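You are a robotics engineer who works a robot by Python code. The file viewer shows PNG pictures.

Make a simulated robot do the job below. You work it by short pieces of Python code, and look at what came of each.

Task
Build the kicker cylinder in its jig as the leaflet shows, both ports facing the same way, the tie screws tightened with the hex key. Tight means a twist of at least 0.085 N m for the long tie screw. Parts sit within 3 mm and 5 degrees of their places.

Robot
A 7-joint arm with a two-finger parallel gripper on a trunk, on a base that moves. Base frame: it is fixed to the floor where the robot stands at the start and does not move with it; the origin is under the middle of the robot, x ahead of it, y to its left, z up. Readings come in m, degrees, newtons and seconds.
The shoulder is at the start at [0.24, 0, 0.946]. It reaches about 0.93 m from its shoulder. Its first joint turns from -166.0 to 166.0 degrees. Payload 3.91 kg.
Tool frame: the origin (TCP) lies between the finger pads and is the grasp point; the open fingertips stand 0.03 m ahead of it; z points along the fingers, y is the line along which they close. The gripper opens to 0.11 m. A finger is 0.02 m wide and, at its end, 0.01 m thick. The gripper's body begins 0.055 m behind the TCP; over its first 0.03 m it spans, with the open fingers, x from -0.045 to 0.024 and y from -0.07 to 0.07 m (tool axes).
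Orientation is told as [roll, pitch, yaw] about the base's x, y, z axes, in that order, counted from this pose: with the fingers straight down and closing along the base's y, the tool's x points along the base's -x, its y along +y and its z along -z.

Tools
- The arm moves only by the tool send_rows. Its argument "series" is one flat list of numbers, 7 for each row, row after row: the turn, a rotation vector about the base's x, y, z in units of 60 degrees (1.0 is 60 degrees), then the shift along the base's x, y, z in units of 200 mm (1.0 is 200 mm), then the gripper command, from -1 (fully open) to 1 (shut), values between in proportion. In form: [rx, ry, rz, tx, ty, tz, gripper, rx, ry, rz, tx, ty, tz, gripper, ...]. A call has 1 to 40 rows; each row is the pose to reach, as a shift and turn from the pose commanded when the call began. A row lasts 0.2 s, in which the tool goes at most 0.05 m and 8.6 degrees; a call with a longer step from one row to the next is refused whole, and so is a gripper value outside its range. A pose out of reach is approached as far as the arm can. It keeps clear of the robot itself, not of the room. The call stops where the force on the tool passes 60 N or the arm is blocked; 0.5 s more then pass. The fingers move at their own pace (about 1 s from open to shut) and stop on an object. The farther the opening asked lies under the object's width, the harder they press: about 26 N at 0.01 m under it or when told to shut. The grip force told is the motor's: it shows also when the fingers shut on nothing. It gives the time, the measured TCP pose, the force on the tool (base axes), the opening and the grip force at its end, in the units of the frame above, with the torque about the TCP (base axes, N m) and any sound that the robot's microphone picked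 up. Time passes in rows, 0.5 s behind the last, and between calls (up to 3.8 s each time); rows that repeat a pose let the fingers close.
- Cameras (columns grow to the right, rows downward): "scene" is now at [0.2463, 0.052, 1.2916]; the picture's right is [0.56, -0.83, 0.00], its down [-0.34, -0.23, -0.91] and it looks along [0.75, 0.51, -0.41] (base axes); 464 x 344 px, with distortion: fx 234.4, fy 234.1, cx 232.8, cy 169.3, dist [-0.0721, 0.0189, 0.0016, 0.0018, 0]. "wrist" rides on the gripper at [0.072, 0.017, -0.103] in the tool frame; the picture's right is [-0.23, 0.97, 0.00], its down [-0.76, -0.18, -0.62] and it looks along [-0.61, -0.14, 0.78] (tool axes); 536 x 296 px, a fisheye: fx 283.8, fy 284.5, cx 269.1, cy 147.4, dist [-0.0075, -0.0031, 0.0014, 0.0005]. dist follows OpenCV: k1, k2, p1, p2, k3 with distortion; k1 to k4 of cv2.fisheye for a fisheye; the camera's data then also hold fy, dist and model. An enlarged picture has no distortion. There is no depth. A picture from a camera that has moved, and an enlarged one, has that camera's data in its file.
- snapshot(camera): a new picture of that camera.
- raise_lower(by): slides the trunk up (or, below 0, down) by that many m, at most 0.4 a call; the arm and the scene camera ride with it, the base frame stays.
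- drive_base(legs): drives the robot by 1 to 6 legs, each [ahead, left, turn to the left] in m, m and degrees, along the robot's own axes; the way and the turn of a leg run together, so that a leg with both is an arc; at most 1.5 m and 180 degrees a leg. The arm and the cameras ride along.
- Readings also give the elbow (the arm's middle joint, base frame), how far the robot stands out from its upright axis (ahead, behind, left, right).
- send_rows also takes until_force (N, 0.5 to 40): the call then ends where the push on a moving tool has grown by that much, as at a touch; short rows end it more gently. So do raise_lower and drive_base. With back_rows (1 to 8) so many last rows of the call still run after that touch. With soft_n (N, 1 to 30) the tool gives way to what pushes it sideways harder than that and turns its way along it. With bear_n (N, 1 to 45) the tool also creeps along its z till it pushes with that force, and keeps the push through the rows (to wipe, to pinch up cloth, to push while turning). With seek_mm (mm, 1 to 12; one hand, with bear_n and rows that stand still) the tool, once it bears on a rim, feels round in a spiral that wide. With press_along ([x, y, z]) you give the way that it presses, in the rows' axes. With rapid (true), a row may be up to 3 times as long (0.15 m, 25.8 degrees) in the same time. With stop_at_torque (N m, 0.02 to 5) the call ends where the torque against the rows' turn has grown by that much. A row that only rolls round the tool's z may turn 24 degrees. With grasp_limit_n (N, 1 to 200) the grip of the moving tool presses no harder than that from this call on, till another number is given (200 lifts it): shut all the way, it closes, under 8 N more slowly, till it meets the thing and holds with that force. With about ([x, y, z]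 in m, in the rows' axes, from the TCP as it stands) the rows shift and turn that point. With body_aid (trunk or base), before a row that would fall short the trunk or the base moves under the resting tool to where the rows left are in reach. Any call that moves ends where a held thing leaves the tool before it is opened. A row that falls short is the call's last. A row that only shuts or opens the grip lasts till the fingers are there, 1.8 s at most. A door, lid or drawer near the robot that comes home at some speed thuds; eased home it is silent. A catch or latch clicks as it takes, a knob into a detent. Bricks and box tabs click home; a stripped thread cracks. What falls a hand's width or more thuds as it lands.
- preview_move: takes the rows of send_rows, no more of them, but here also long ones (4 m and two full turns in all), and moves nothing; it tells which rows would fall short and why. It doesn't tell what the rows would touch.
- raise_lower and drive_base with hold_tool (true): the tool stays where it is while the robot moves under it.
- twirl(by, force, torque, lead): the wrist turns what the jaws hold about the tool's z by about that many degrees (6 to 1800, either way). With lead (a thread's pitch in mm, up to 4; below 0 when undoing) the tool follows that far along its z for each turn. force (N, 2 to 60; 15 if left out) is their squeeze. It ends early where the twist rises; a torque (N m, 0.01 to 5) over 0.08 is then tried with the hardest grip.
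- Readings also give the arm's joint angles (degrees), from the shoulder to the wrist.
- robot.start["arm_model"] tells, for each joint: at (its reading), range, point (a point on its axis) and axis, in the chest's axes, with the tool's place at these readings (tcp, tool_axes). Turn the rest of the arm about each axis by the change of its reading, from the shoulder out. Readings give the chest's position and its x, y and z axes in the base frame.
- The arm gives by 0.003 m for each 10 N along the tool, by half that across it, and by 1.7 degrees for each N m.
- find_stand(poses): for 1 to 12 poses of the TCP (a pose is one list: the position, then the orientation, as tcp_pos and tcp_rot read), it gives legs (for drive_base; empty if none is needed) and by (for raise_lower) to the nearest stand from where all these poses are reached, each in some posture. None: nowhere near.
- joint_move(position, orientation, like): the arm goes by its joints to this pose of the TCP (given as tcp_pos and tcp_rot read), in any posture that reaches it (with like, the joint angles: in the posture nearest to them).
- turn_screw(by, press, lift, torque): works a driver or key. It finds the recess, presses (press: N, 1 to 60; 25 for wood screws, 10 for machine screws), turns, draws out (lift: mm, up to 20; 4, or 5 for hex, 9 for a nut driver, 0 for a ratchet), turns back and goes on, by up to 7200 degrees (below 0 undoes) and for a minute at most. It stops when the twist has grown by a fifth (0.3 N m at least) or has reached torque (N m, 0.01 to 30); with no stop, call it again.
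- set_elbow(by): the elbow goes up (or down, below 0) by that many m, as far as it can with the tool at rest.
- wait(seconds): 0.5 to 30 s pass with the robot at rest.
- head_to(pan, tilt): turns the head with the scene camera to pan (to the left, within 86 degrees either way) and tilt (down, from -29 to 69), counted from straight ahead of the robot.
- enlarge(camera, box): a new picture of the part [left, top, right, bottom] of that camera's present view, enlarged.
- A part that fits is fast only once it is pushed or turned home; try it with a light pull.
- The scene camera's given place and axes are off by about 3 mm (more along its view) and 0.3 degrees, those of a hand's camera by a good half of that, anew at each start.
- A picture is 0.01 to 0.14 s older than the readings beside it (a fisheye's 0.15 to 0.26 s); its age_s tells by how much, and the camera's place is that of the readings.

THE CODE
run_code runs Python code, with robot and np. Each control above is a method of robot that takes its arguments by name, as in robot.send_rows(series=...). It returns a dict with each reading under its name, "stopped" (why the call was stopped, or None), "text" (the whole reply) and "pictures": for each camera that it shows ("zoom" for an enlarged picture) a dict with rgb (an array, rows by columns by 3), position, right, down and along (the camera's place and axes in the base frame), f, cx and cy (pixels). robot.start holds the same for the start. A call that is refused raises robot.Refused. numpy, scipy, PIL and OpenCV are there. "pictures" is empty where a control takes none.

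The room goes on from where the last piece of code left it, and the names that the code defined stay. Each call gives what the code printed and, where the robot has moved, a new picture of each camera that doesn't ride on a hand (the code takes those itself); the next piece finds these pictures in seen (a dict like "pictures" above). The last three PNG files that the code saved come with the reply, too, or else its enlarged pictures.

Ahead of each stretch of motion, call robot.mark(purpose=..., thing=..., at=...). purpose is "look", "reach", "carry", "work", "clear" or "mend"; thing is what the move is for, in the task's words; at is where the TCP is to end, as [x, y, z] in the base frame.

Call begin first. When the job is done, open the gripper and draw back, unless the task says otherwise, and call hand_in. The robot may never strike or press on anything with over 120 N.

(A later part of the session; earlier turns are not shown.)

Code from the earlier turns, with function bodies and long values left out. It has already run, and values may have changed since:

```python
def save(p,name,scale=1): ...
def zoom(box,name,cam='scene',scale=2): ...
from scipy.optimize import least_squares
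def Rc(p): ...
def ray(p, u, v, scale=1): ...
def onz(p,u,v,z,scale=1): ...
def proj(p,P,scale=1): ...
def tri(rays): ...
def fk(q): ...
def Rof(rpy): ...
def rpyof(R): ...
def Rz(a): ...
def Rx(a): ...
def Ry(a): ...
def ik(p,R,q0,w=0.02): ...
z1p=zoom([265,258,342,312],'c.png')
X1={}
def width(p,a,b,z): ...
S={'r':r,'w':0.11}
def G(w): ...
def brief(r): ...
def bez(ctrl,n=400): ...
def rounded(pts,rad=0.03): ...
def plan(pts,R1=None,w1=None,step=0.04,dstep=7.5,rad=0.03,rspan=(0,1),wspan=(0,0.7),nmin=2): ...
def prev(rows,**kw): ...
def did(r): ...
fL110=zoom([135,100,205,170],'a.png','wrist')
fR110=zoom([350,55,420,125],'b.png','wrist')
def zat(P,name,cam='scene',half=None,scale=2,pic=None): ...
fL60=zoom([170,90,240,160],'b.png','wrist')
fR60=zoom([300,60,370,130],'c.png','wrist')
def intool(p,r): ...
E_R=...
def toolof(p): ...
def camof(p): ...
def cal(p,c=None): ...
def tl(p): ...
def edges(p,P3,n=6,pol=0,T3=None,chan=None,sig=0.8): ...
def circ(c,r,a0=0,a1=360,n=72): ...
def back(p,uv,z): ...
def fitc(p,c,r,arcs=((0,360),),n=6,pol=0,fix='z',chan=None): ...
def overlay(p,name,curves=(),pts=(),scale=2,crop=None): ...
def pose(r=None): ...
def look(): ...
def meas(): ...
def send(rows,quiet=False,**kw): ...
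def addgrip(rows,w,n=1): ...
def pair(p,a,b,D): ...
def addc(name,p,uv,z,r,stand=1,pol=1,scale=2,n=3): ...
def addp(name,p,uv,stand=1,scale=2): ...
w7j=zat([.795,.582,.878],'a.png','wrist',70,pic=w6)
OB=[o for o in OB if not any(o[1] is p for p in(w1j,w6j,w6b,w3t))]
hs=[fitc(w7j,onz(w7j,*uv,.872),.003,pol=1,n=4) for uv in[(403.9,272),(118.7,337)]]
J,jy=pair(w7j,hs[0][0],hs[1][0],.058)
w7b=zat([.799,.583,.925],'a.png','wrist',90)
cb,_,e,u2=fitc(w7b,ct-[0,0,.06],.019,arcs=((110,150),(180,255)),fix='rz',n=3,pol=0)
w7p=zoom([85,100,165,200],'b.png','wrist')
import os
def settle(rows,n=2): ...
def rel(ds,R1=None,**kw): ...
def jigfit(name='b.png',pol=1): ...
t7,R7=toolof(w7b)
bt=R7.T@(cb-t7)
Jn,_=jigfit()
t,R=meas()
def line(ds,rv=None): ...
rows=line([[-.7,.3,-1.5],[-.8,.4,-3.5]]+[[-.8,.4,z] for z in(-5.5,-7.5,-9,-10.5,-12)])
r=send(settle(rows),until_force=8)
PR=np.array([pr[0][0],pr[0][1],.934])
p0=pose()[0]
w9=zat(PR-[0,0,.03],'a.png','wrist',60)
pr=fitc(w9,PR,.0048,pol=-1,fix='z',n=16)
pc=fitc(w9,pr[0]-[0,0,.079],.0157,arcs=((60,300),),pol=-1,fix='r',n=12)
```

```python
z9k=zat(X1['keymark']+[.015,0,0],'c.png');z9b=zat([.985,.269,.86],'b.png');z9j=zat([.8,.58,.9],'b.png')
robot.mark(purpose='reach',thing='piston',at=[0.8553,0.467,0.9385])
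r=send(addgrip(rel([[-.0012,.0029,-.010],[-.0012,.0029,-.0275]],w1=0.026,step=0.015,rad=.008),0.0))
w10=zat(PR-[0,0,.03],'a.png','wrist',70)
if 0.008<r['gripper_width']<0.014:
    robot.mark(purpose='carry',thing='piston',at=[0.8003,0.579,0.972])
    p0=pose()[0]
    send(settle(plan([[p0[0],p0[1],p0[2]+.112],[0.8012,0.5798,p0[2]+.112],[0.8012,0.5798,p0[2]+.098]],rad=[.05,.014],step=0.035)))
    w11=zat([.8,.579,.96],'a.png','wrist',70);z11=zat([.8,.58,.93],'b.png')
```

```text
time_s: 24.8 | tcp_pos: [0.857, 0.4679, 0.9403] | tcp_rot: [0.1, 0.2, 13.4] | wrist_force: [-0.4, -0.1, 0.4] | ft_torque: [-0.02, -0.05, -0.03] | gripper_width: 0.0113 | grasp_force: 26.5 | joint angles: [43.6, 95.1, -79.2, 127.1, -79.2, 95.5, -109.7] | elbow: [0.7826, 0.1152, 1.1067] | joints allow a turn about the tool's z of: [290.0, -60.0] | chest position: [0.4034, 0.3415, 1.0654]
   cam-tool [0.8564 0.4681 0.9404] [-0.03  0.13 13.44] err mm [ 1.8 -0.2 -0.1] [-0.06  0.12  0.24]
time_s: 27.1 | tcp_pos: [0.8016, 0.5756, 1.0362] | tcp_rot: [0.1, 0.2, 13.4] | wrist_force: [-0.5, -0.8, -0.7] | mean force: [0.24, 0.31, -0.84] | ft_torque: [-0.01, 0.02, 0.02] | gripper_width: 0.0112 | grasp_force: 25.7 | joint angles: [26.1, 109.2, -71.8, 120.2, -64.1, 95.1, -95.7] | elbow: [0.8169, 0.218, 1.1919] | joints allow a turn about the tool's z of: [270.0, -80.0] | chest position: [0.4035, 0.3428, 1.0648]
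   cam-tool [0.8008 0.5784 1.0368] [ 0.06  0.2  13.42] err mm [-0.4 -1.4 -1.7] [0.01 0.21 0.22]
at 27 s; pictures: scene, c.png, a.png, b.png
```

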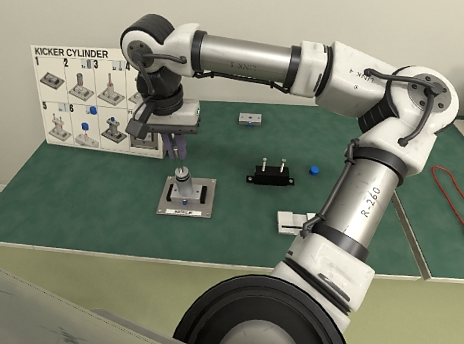

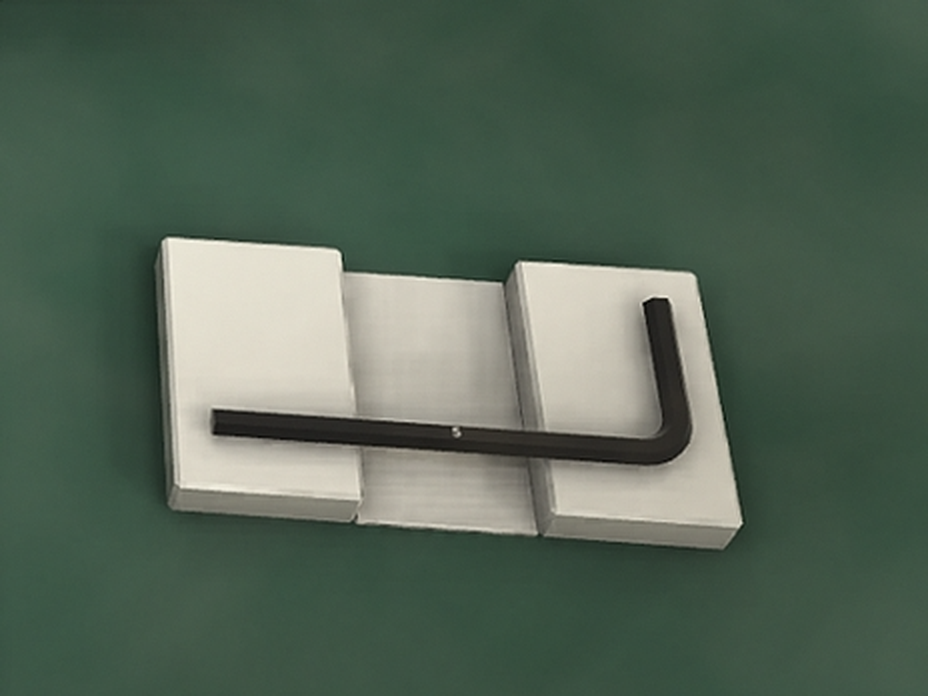

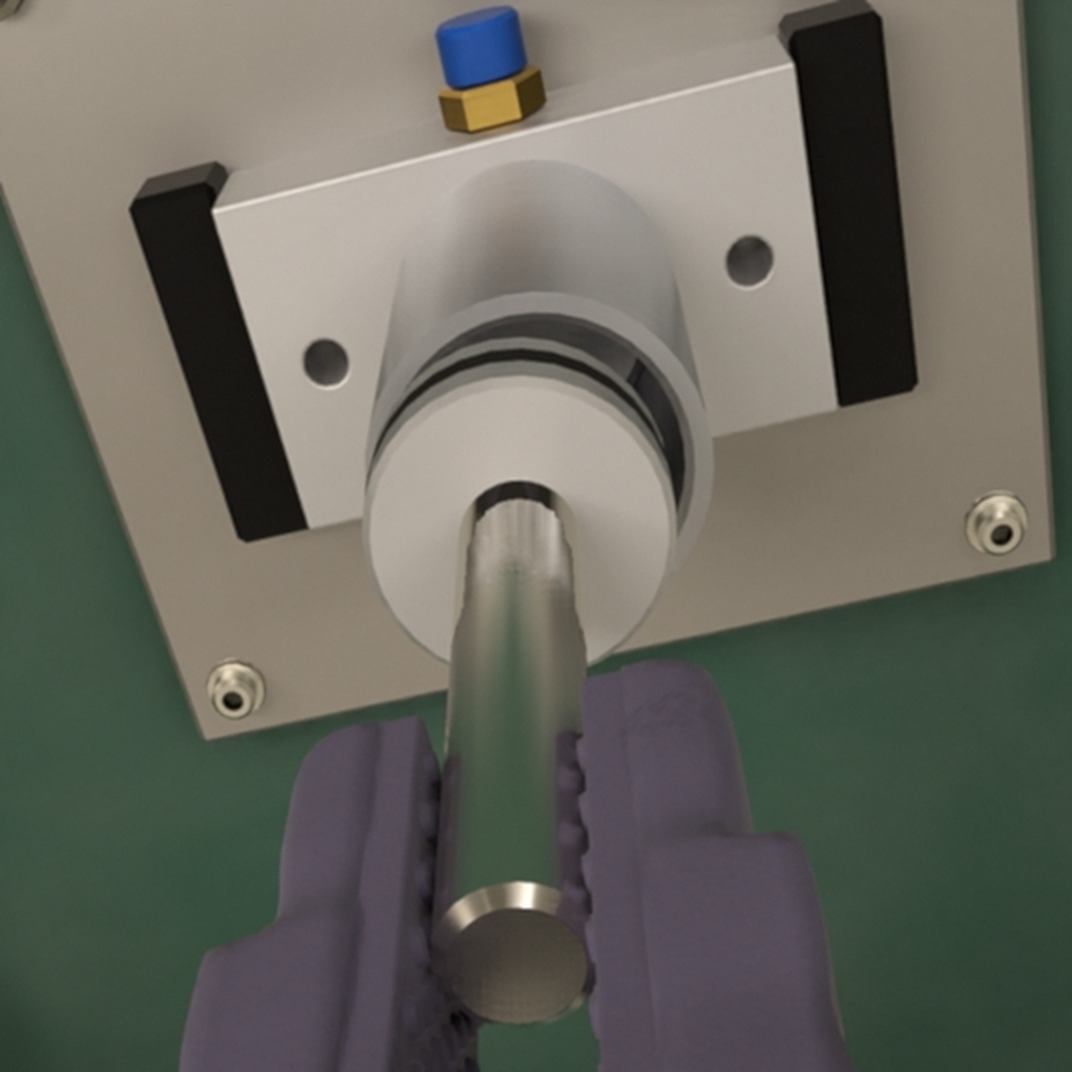

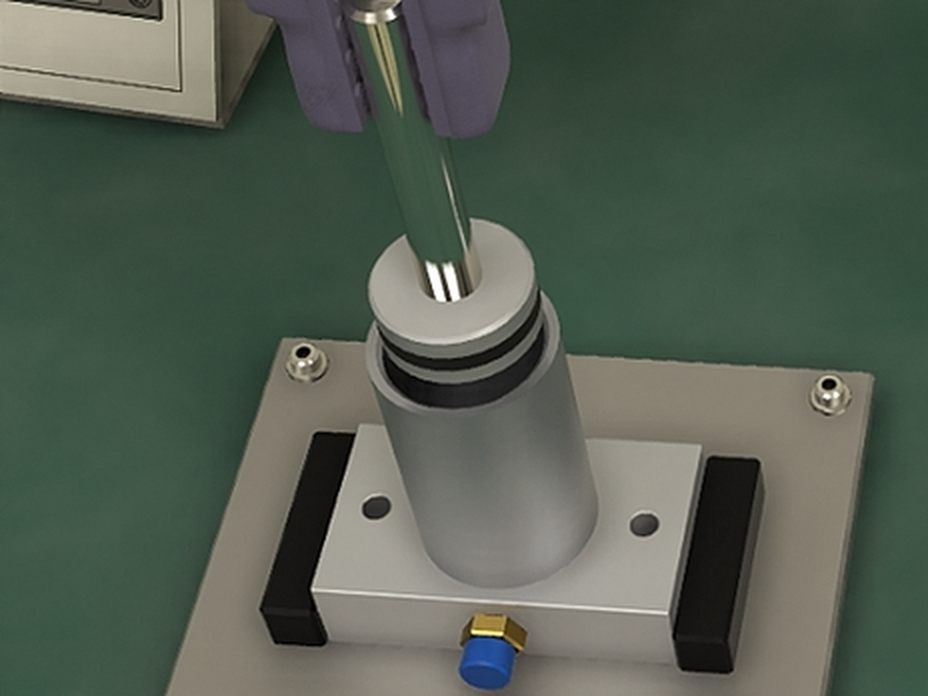

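```python
J=np.array([.8003,.5786,.8728])
Jn,a=jigfit();print(Jn,a)
pc=fitc(w11,onz(w11,521,526,.9525,2),.0157,arcs=((60,110),(150,240),(290,330)),pol=-1,fix='r',n=4);print('piston',pc[:3])
pc2=fitc(w11,onz(w11,521,526,.9525,2),.0157,arcs=((60,110),(150,240),(290,330)),pol=-1,fix='z',n=4);print('piston',pc2[:3])
bc=fitc(w11,Jn+[0,0,.06],.019,arcs=((85,130),(150,230)),pol=0,fix='rz',n=4);print('barrel',bc[:3])
pr=fitc(w11,onz(w11,520,966,1.0305,2),.00475,arcs=((-30,40),(150,240)),pol=0,fix='z',n=4);print('rod',pr[:3])
overlay(w11,'a.png',[circ(pc[0],pc[1]),circ(bc[0],bc[1]),circ(Jn+[0,0,.06],.019),circ(pr[0],pr[1])],[pc[3],bc[3]])
# scene check
hs=[fitc(z11,onz(z11,*uv,.876,2),.003,pol=1,n=4) for uv in[(376,507),(644,524)]];Js,_=pair(z11,hs[0][0],hs[1][0],.058)
sp=fitc(z11,onz(z11,452,281,Js[2]+.0797,2),.0157,arcs=((100,380),),pol=-1,fix='z',n=4);print(Js,sp[:3],(Js-sp[0])*1000)
for k,h in zip(['holeL','holeR'],hs): OB.append((k,z11,proj(z11,h[0])[0],1))
addc('bBL',w11,(1001,535),.858,.0015);addc('bBR',w11,(233,700),.858,.0015)
print((Jn-pc[0])*1000,(bc[0]-pc[0])*1000)
```

```text
holes r,e [(np.float64(3.07), 0.02), (np.float64(3.05), 0.017)]
[0.8008 0.5789 0.8724] 13.220822760768286
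piston (array([0.7986, 0.5772, 0.9534]), 0.0157, 0.07702394762620912)
piston (array([0.799 , 0.5772, 0.9525]), np.float64(0.015774209865367535), 0.07618817875053654)
barrel (array([0.8013, 0.5795, 0.9324]), 0.019, 0.019811786215044244)
rod (array([0.8002, 0.5775, 1.0305]), np.float64(0.0047599823489569495), 0.011312454974510625)
[0.8002 0.5814 0.8745] (array([0.8003, 0.5805, 0.9542]), np.float64(0.015720430628503604), 0.028602796889974982) [ -0.1601   0.9031 -79.7   ]
bBL [ 0.4 -0.4] 1.59 0.01; bBR [-0.6  0.7] 1.56 0.01; [  2.1911   1.6943 -80.9978] [  2.6338   2.2112 -20.9978]
at 27 s; pictures: b.png, a.png
```

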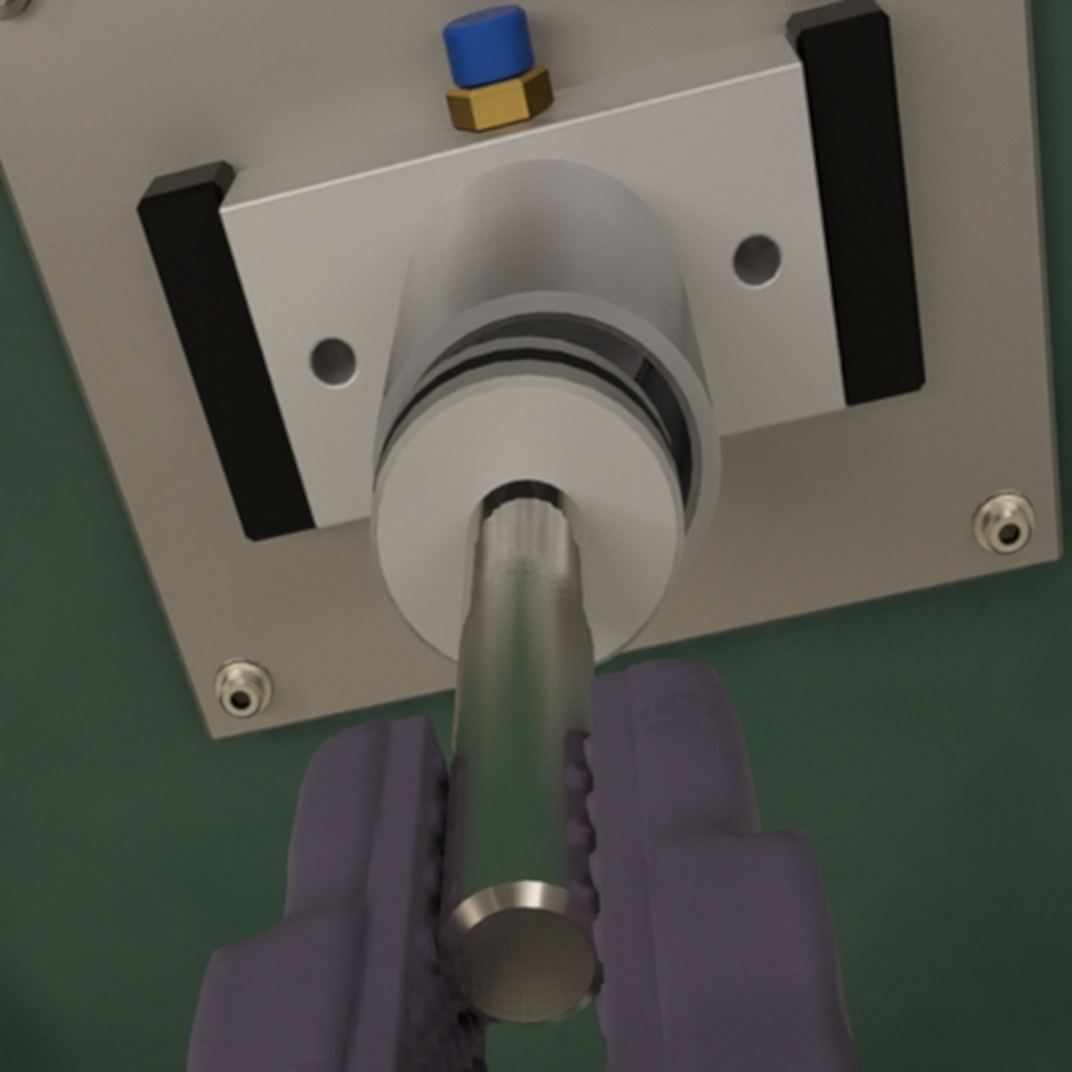

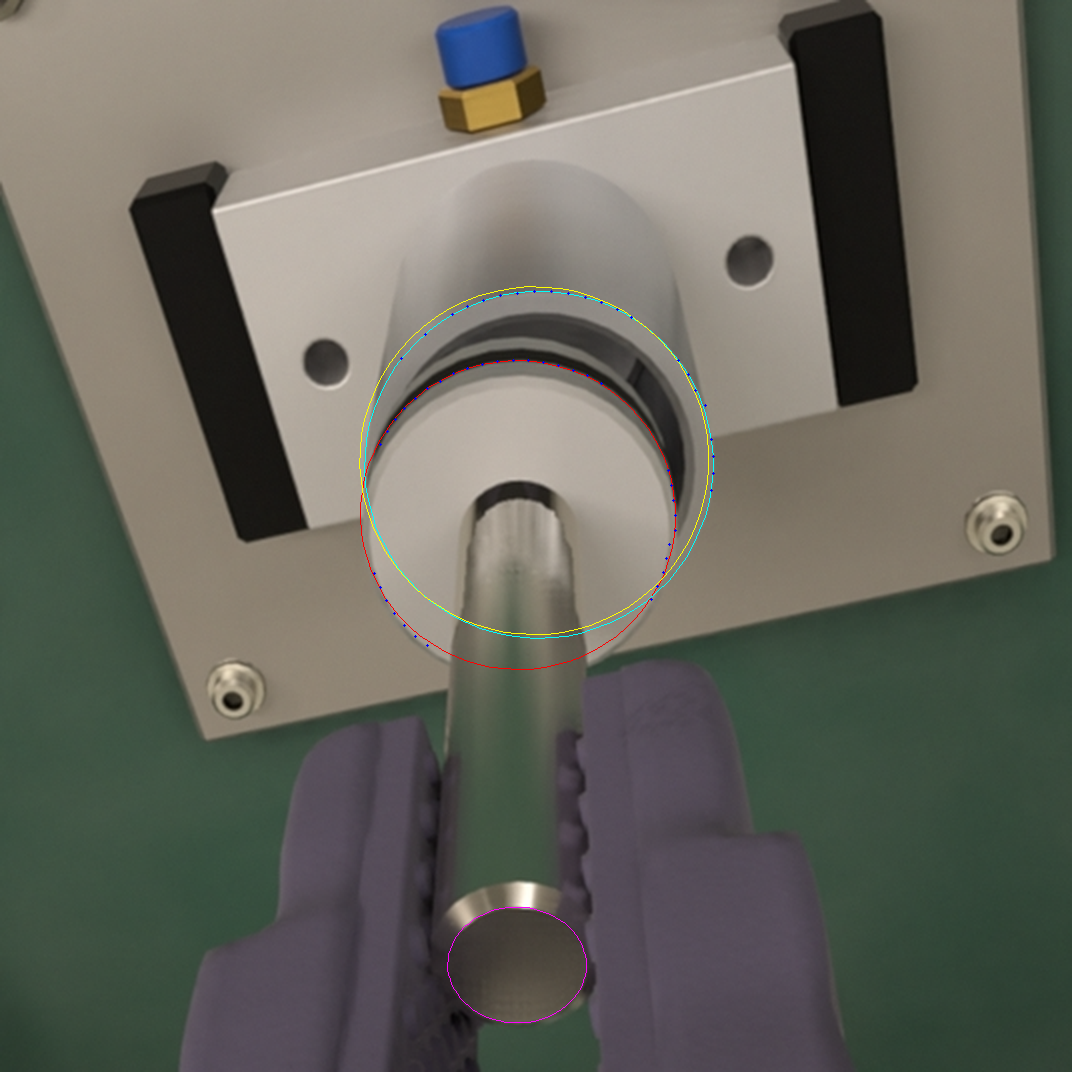

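```python
pc=fitc(w11,[.8003,.5775,.9527],.0157,arcs=((45,100),(160,215),(290,330)),pol=-1,fix='rz',n=2);print('piston',pc[:3],(bc[0]-pc[0])*1000)
pc=fitc(w11,pc[0],.0157,arcs=((45,100),(160,215),(290,330)),pol=-1,fix='r',n=2);print('piston',pc[:3],(bc[0]-pc[0])*1000)
sb=fitc(z11,Js+[.0004,.0004,.06],.019,arcs=((110,300),),pol=0,fix='rz',n=2);print(sb[:3],(sb[0]-Js)*1000,(sb[0]-sp[0])*1000)
overlay(w11,'a.png',[circ(pc[0],pc[1]),circ(bc[0],bc[1])],[pc[3],bc[3]],scale=4,crop=(160,130,380,350))
```

```text
piston (array([0.8001, 0.5774, 0.9527]), 0.0157, 0.1576722576757828) [  1.1533   2.0374 -20.2806]
piston (array([0.8012, 0.5773, 0.9494]), 0.0157, 0.046276657483969655) [  0.0536   2.195  -16.9934]
(array([0.8006, 0.5818, 0.9345]), 0.019, 0.041246531792854535) [ 0.4429  0.4083 60.    ] [  0.2827   1.3114 -19.7   ]
at 27 s; pictures: a.png
```

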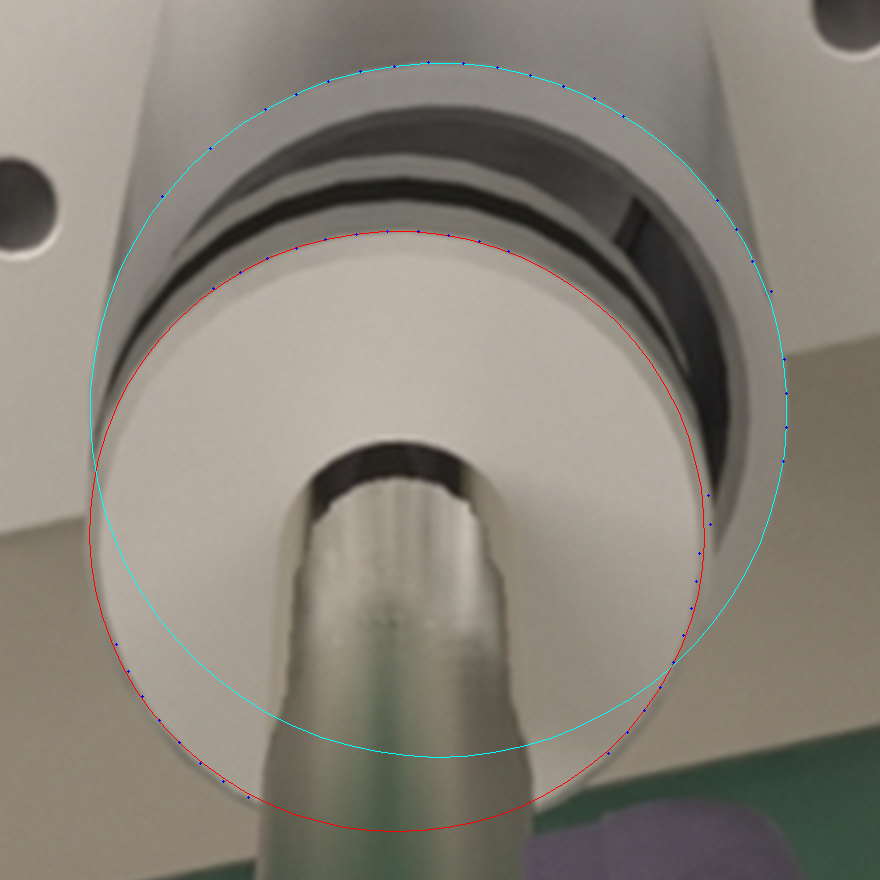

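```python
rows=line([[.5,1.4,-1.5]]+[[.7,1.8,z] for z in(-4,-6.5,-9,-12,-16,-21,-26,-31,-36,-41,-46,-51,-56,-59.5,-62,-64,-66,-67.5)])
t0=meas()[0]
r=send(settle(rows),until_force=7);print((meas()[0]-t0)*1000)
w12=zat([.8,.579,.94],'a.png','wrist',70);z12=zat([.8,.58,.92],'b.png')
```

```text
time_s: 31.5 | tcp_pos: [0.8019, 0.5798, 0.9725] | tcp_rot: [0.1, 0.1, 13.4] | wrist_force: [1.4, -0.6, 5.0] | mean force: [0.12, -0.59, 4.76] | ft_torque: [-0.06, -0.01, 0.01] | gripper_width: 0.0112 | grasp_force: 25.3 | joint angles: [25.4, 105.2, -79.3, 124.1, -71.3, 90.2, -94.1] | elbow: [0.8309, 0.2229, 1.166] | joints allow a turn about the tool's z of: [270.0, -80.0] | chest position: [0.4032, 0.3427, 1.0649]
   cam-tool [0.8011 0.5809 0.9734] [ 0.    0.1  13.41] err mm [-0.8 -0.7  2.4] [-0.02  0.09  0.21]
[  0.2051   2.5187 -63.4535]
at 32 s; pictures: scene, a.png, b.png
```

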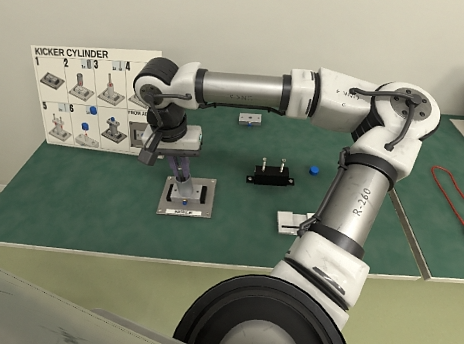

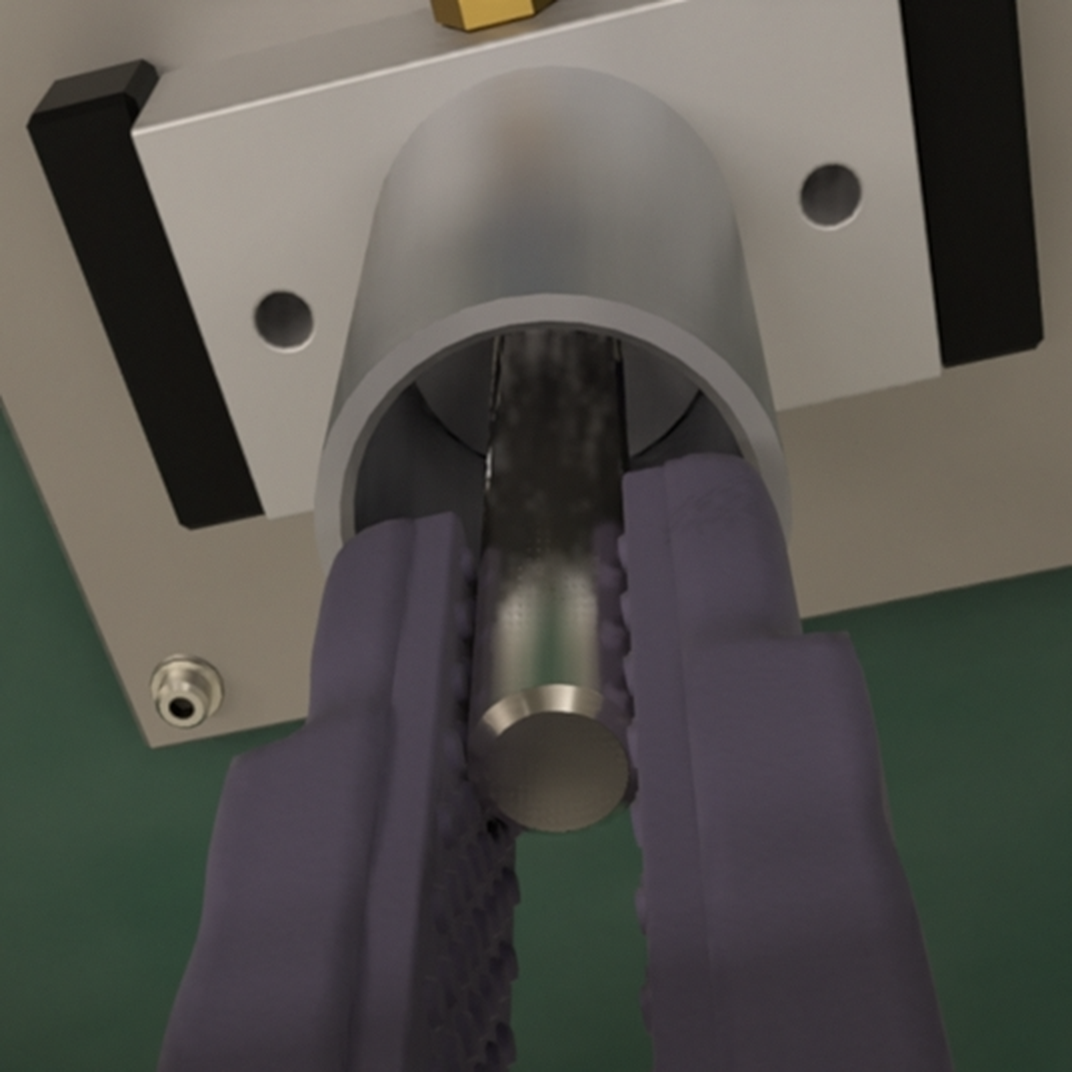

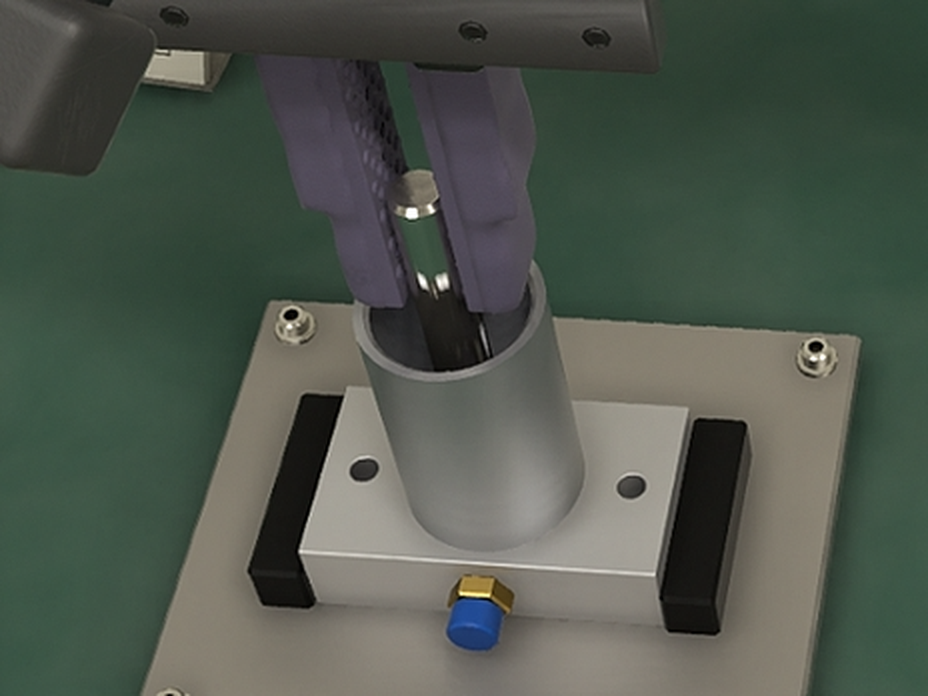

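```python
Jn,a=jigfit('c.png');print(Jn,a);os.remove('c.png')
robot.mark(purpose='clear',thing='piston',at=[0.802,0.581,1.01])
S['w']=0.03;send(line([[0,0,0]]),quiet=True)
TC=np.array([1.156,0.501,0.8625])
robot.mark(purpose='reach',thing='top cap',at=[TC[0],TC[1],0.8825])
p0=pose()[0]
send(settle(plan([[p0[0],p0[1],1.025],[TC[0],TC[1],0.965],[TC[0],TC[1],0.915]],Rof([0,0,11.5]),0.097,rad=[.025,.045],wspan=(0.12,0.7),rspan=(.1,.9))))
w13=zat(TC,'a.png','wrist',80);z13=zat(TC,'b.png');z13j=zat([.8,.58,.92],'c.png')
```

```text
holes r,e [(np.float64(3.06), 0.014), (np.float64(3.06), 0.017)]
[0.8001 0.5791 0.8725] 13.250991759056262
time_s: 36.2 | tcp_pos: [1.1551, 0.4999, 0.9142] | tcp_rot: [0.0, 0.2, 11.7] | wrist_force: [-0.1, -0.2, 0.2] | mean force: [0.61, 0.08, -0.21] | ft_torque: [0.0, 0.02, 0.01] | gripper_width: 0.0968 | grasp_force: 0.1 | joint angles: [12.6, 95.3, -90.5, 53.8, -85.3, 92.8, -151.0] | elbow: [0.8601, 0.2969, 1.0956] | joints allow a turn about the tool's z of: [320.0, -20.0] | chest position: [0.4034, 0.3428, 1.0648]
   cam-tool [1.1549 0.5007 0.9133] [ 0.02  0.15 11.62] err mm [-1.1 -0.3 -1.7] [-0.01  0.15  0.12]
at 36 s; pictures: scene, a.png, b.png, c.png
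```

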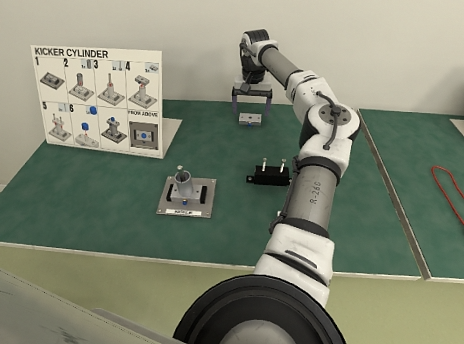

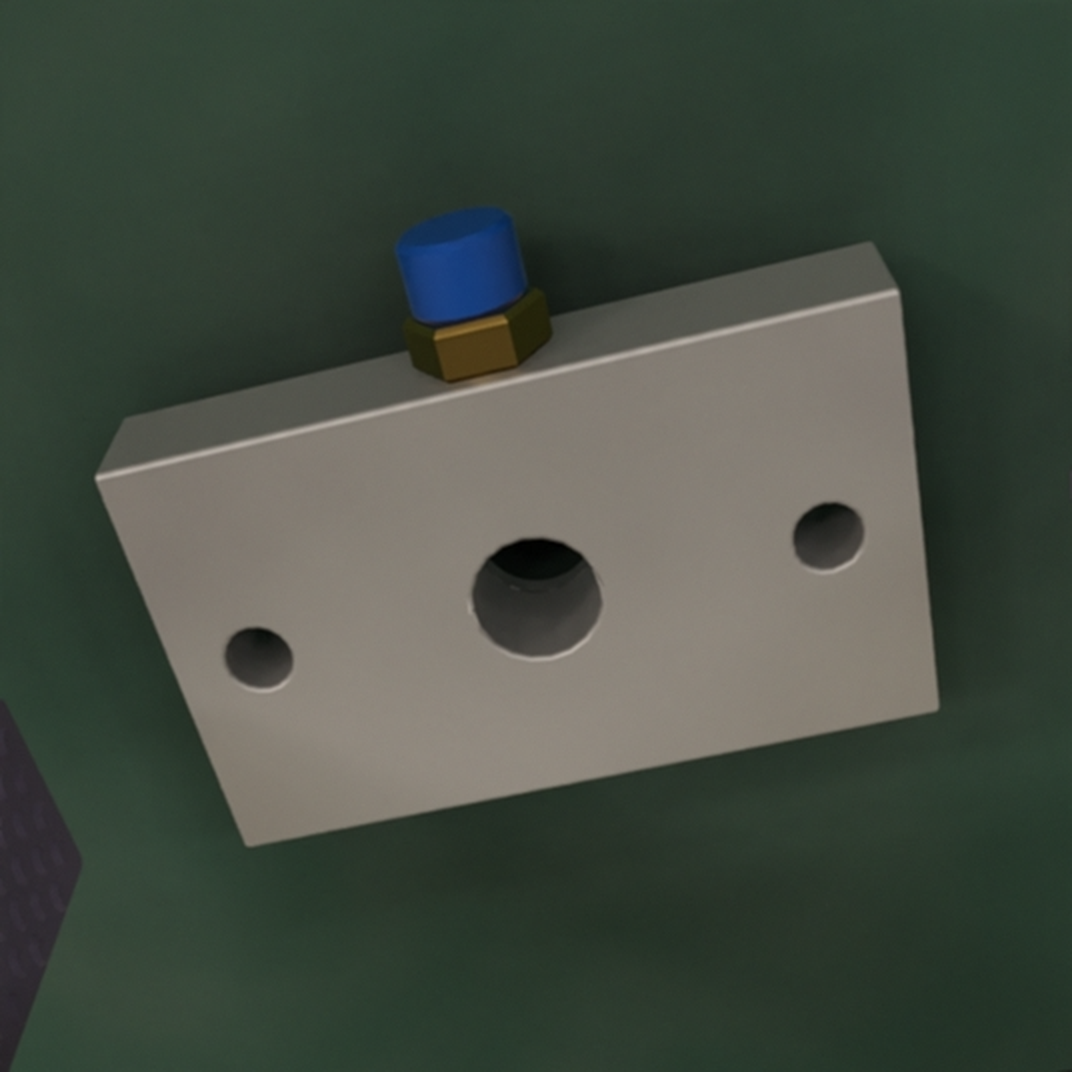

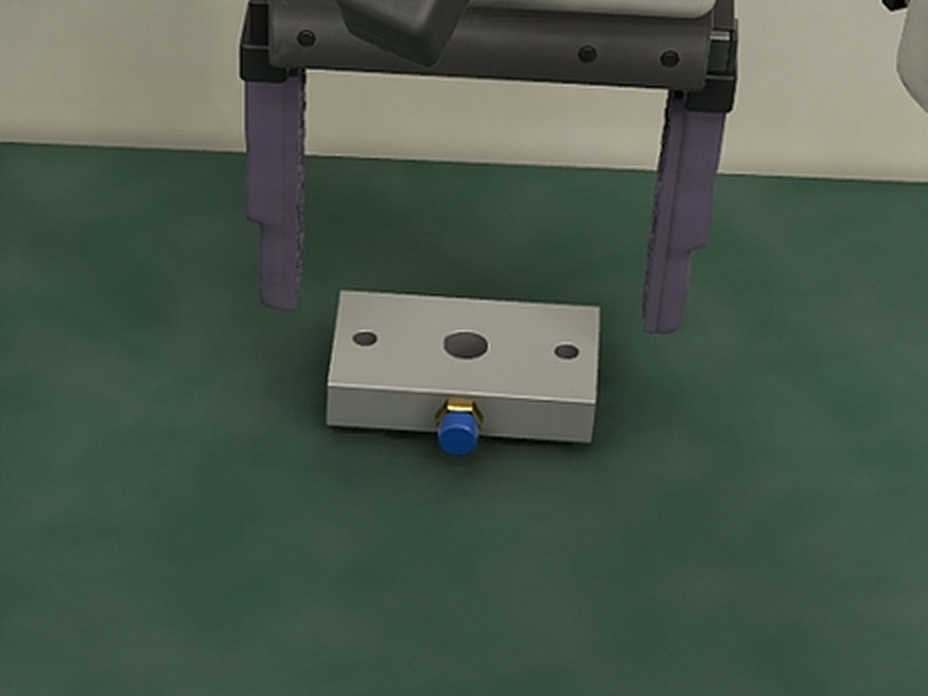

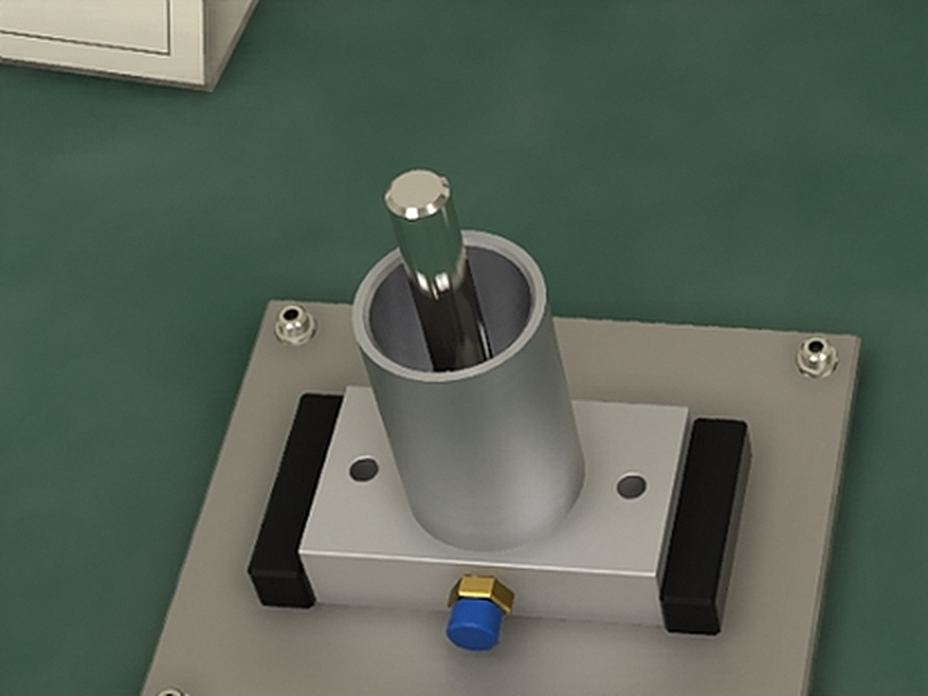

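```python
def capfit(p,uvs,z,n=5):
    hs=[fitc(p,onz(p,*uv,z,2),.0034,pol=1,n=n) for uv in uvs];print('  ',[(round(h[1]*1000,2),round(h[2],3)) for h in hs])
    return pair(p,hs[0][0],hs[1][0],.058)
C,ca=capfit(w13,[(829,537),(259,658)],.8625);t,R=toolof(w13);print(C,ca,R.T@(C-t))
print(fitc(w13,C,.0064,pol=1,n=3)[:3])
# thickness from the front edge
A=onz(w13,898,292,C[2],2);o,d=ray(w13,872,242,2);k=np.linalg.norm((A-o)[:2])/np.linalg.norm(d[:2]);print('thick',A-(o+k*d))
FO=[(fL110,(598,167),1,-1,.1101),(fL110,(789,526),-1,-1,.1101),(fR110,(240,283),1,1,.1101),(fL60,(649,152),1,-1,.0597),(fL60,(820,553),-1,-1,.0597),(fR60,(309,265),1,1,.0597),(w9,(238,719),1,-1,.0335),(w9,(758,606),1,1,.0335),(w13,(86,857),-1,-1,.0968)]
def ff(x):
    e=[]
    for p,uv,sx,sy,w in FO:
        e+=list((proj(cal(tl(p),x[:6]),[sx*x[6],sy*(w/2+x[7]),x[8]],2)[0]-uv)/p['f']*1000/2/1.0)
    return np.r_[e,x[:3]/[.002,.002,.004],x[3:6]/.003,(x[8]-.03)/.0004]
s=least_squares(ff,np.r_[np.zeros(6),.01,.0004,.03],x_scale=1e-3);print(s.x*1000,s.fun.round(1),E_R@s.x[:3]*1000)
```

```text
[(np.float64(3.45), 0.02), (np.float64(3.46), 0.018)]
[1.1566 0.5005 0.8637] 11.664194244910277 [-0.0017 -0.0005  0.0496]
(array([1.1566, 0.5005, 0.8637]), np.float64(0.006395817400219379), 0.02054894974520046)
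thick [ 0.     -0.0001  0.0152]
[ 0.293   0.9849 -6.2773 -1.2799 -2.0778  2.4893  9.6609  0.8871 30.0736] [ 0.4 -0.7 -0.2 -0.6 -0.3 -0.1  1.3 -0.4 -0.3  0.   0.3  0.3  0.2  0.
  0.1 -0.1 -1.5  1.6  0.1  0.5 -1.6 -0.4 -0.7  0.8  0.2] [ 2.9943  0.9976 -5.5226]
at 36 s; pictures: none, as the robot has not moved
```

```python
hs=[fitc(z13j,onz(z13j,*uv,.876,2),.003,pol=1,n=4) for uv in[(364,469),(632,487)]];Js,_=pair(z13j,hs[0][0],hs[1][0],.058)
sr=fitc(z13j,onz(z13j,417,188,Js[2]+.095,2),.00475,pol=-1,arcs=((-70,90),),n=3,fix='rz');print('rod-J scene',(sr[0]-Js)*1000,sr[2])
sb=fitc(z13j,Js+[.0004,.0004,.06],.019,arcs=((-90,20),(90,270)),pol=0,fix='rz',n=2);print('barrel-J scene',(sb[0]-Js)*1000,sb[2])
pr=fitc(w12,onz(w12,555,771,.9675,2),.00475,arcs=((-30,40),(150,240)),pol=0,fix='z',n=4);print('rod-J wrist',(pr[0]-Jn)*1000,pr[1:3])
bc=fitc(w12,Jn+[0,0,.06],.019,arcs=((110,260),),pol=0,fix='rz',n=4);print('barrel-J wrist',(bc[0]-Jn)*1000,bc[2])
robot.mark(purpose='reach',thing='top cap',at=[1.155,0.5007,0.885])
r=send(addgrip(rel([[-.0008,0,-.0288]],w1=0.09,step=0.015),0.0))
w14=zat(C,'a.png','wrist',95)
if 0.07<r['gripper_width']<0.078:
    robot.mark(purpose='carry',thing='top cap',at=[0.798,0.579,0.969])
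    p0=pose()[0]
    send(settle(plan([[p0[0],p0[1],.95],[.88,.562,1.034],[0.799,0.5802,1.034],[0.799,0.5802,1.016]],Rof([0,0,13.1]),rad=[.05,.04,.018],rspan=(.1,.9))))
    w15=zat([.8,.579,.975],'a.png','wrist',100);z15=zat([.8,.58,.95],'b.png')
```

```text
rod-J scene [ 0.014   0.8474 95.    ] 0.040381457389748826
barrel-J scene [ 0.1295  0.4605 60.    ] 0.020079312935048638
rod-J wrist [-0.0499  0.9573 95.029 ] (np.float64(0.00475073914580788), 0.014050351477606395)
barrel-J wrist [ 0.1027  0.4714 60.    ] 0.014971338708617485
time_s: 37.8 | tcp_pos: [1.1541, 0.5002, 0.8853] | tcp_rot: [0.0, 0.2, 11.7] | wrist_force: [0.0, 0.3, -0.6] | ft_torque: [-0.01, -0.02, 0.02] | gripper_width: 0.0754 | grasp_force: 26.2 | joint angles: [13.0, 93.3, -91.6, 54.9, -86.4, 90.7, -150.5] | elbow: [0.8623, 0.2918, 1.0848] | joints allow a turn about the tool's z of: [320.0, -20.0] | chest position: [0.4035, 0.3428, 1.0648]
   cam-tool [1.1551 0.5009 0.886 ] [-0.08  0.18 11.58] err mm [-0.1 -0.1 -0.2] [-0.12  0.16  0.08]
time_s: 41.1 | tcp_pos: [0.7998, 0.5786, 1.0142] | tcp_rot: [-0.1, 0.1, 13.2] | wrist_force: [-0.3, -0.6, -1.2] | mean force: [-0.08, -0.03, -1.29] | ft_torque: [-0.01, 0.02, 0.02] | gripper_width: 0.0754 | grasp_force: 25.9 | joint angles: [25.7, 107.7, -74.1, 122.0, -66.6, 93.5, -94.4] | elbow: [0.824, 0.2227, 1.1822] | joints allow a turn about the tool's z of: [270.0, -80.0] | chest position: [0.4035, 0.3429, 1.0648]
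   cam-tool [0.7999 0.5802 1.0142] [-0.01  0.06 13.15] err mm [ 0.9  0.  -1.8] [-0.03  0.05  0.05]
at 41 s; pictures: scene, a.png, b.png
```

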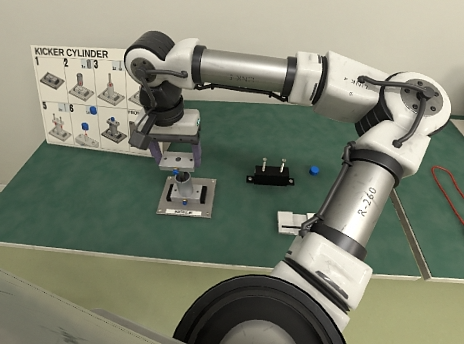

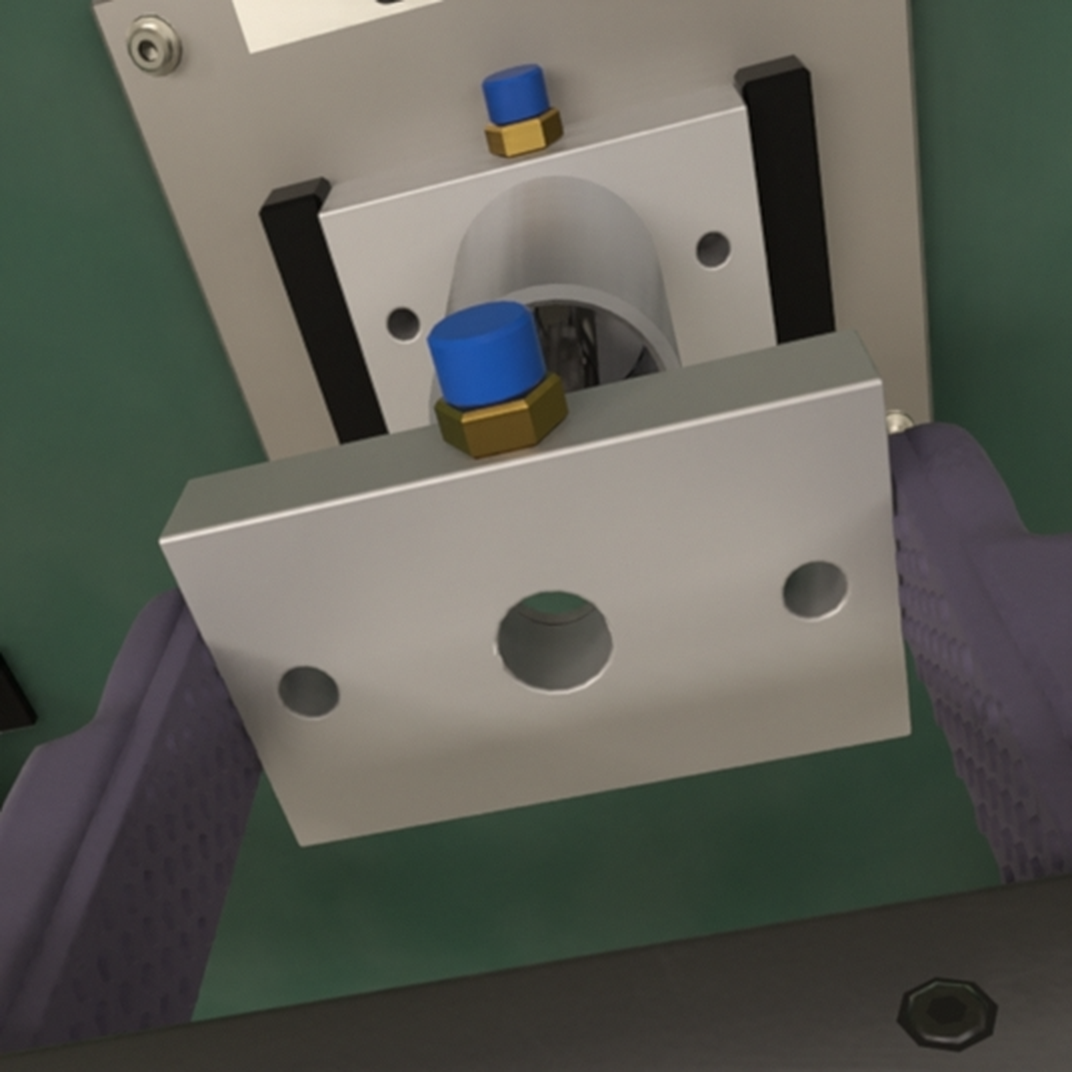

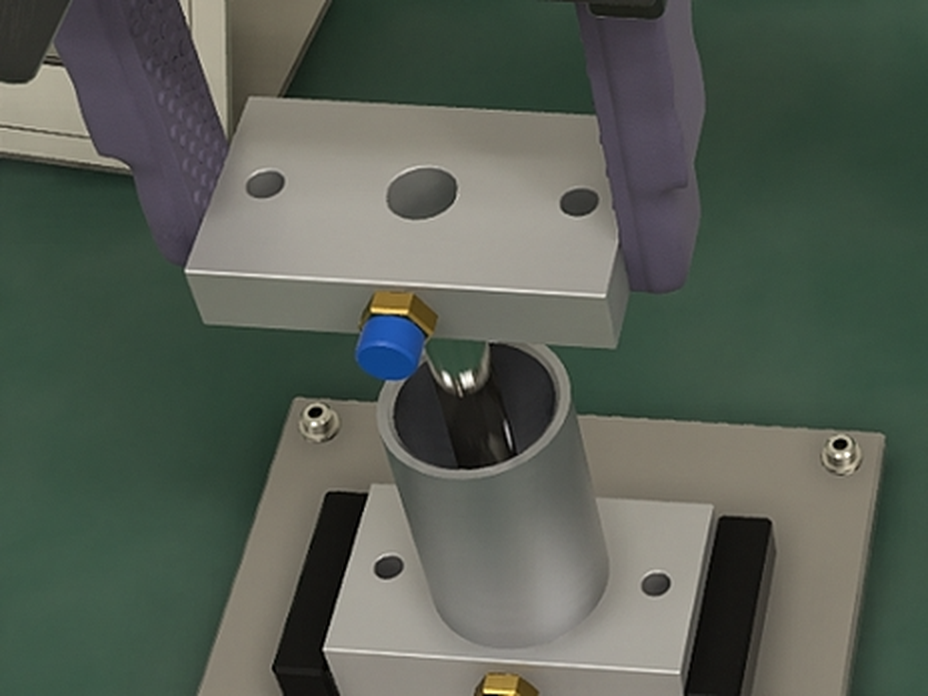

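```python
Jn,a=jigfit('c.png');os.remove('c.png')
C,ca=capfit(w15,[(815,589),(309,691)],.992);t,R=toolof(w15);capt=R.T@(C-t);capa=ca-rpyof(R)[2]
print(Jn,a,C,ca,(Jn-C)*1000,capt)
hs=[fitc(z15,onz(z15,*uv,.876,2),.003,pol=1,n=4) for uv in[(388,566),(656,583)]];Js,sa=pair(z15,hs[0][0],hs[1][0],.058)
Cs,csa=capfit(z15,[(265,183),(579,202)],.994);print(sa,csa,(Js-Cs)*1000)
```

```text
holes r,e [(np.float64(3.05), 0.013), (np.float64(3.03), 0.017)]
   [(np.float64(3.45), 0.037), (np.float64(3.44), 0.021)]
[0.801  0.5803 0.8717] 13.223070201187753 [0.8028 0.5802 0.9916] 13.272721425715275 [  -1.7979    0.1141 -119.901 ] [-0.0028 -0.0007  0.0226]
   [(np.float64(3.41), 0.051), (np.float64(3.44), 0.034)]
12.861233159752317 12.97472074583689 [  -1.649    -0.8284 -119.3312]
at 41 s; pictures: 163_zoom.png
```

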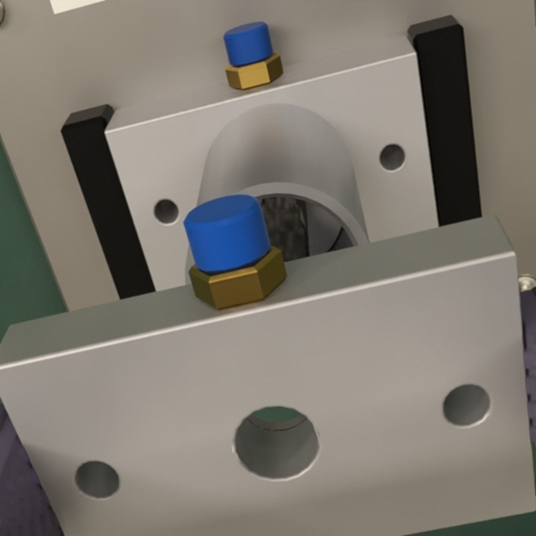

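```python
rows=line([[-1.4,.5,-1.2],[-1.75,.6,-3]]+[[-1.75,.6,z] for z in(-5,-7,-10,-14,-19,-24,-29,-34)]+[[-1.75,.2,z] for z in(-38,-40.5,-43,-45,-47,-49)])
t0=meas()[0]
r=send(settle(rows),until_force=9);print((meas()[0]-t0)*1000)
w16=zat([.8,.579,.93],'a.png','wrist',100);z16=zat([.8,.58,.92],'b.png')
```

```text
time_s: 45.1 | tcp_pos: [0.7988, 0.5781, 0.9701] | tcp_rot: [-0.1, 0.0, 13.2] | wrist_force: [1.0, -0.1, 0.8] | ft_torque: [0.0, -0.03, -0.03] | gripper_width: 0.0754 | grasp_force: 26.1 | joint angles: [25.7, 105.8, -79.8, 125.1, -71.3, 89.2, -93.2] | elbow: [0.827, 0.2175, 1.1694] | joints allow a turn about the tool's z of: [270.0, -80.0] | chest position: [0.4034, 0.3428, 1.0648] | stopped in row 17: the force on the tool changed by as much as was asked; the commanded pose now lies on the row's line, as far along as the tool got
   cam-tool [0.7978 0.5796 0.9698] [-0.06  0.04 13.12] err mm [0. 0. 0.] [0. 0. 0.]
[ -2.1525  -0.6066 -44.4658]
at 45 s; pictures: scene, a.png, b.png
```

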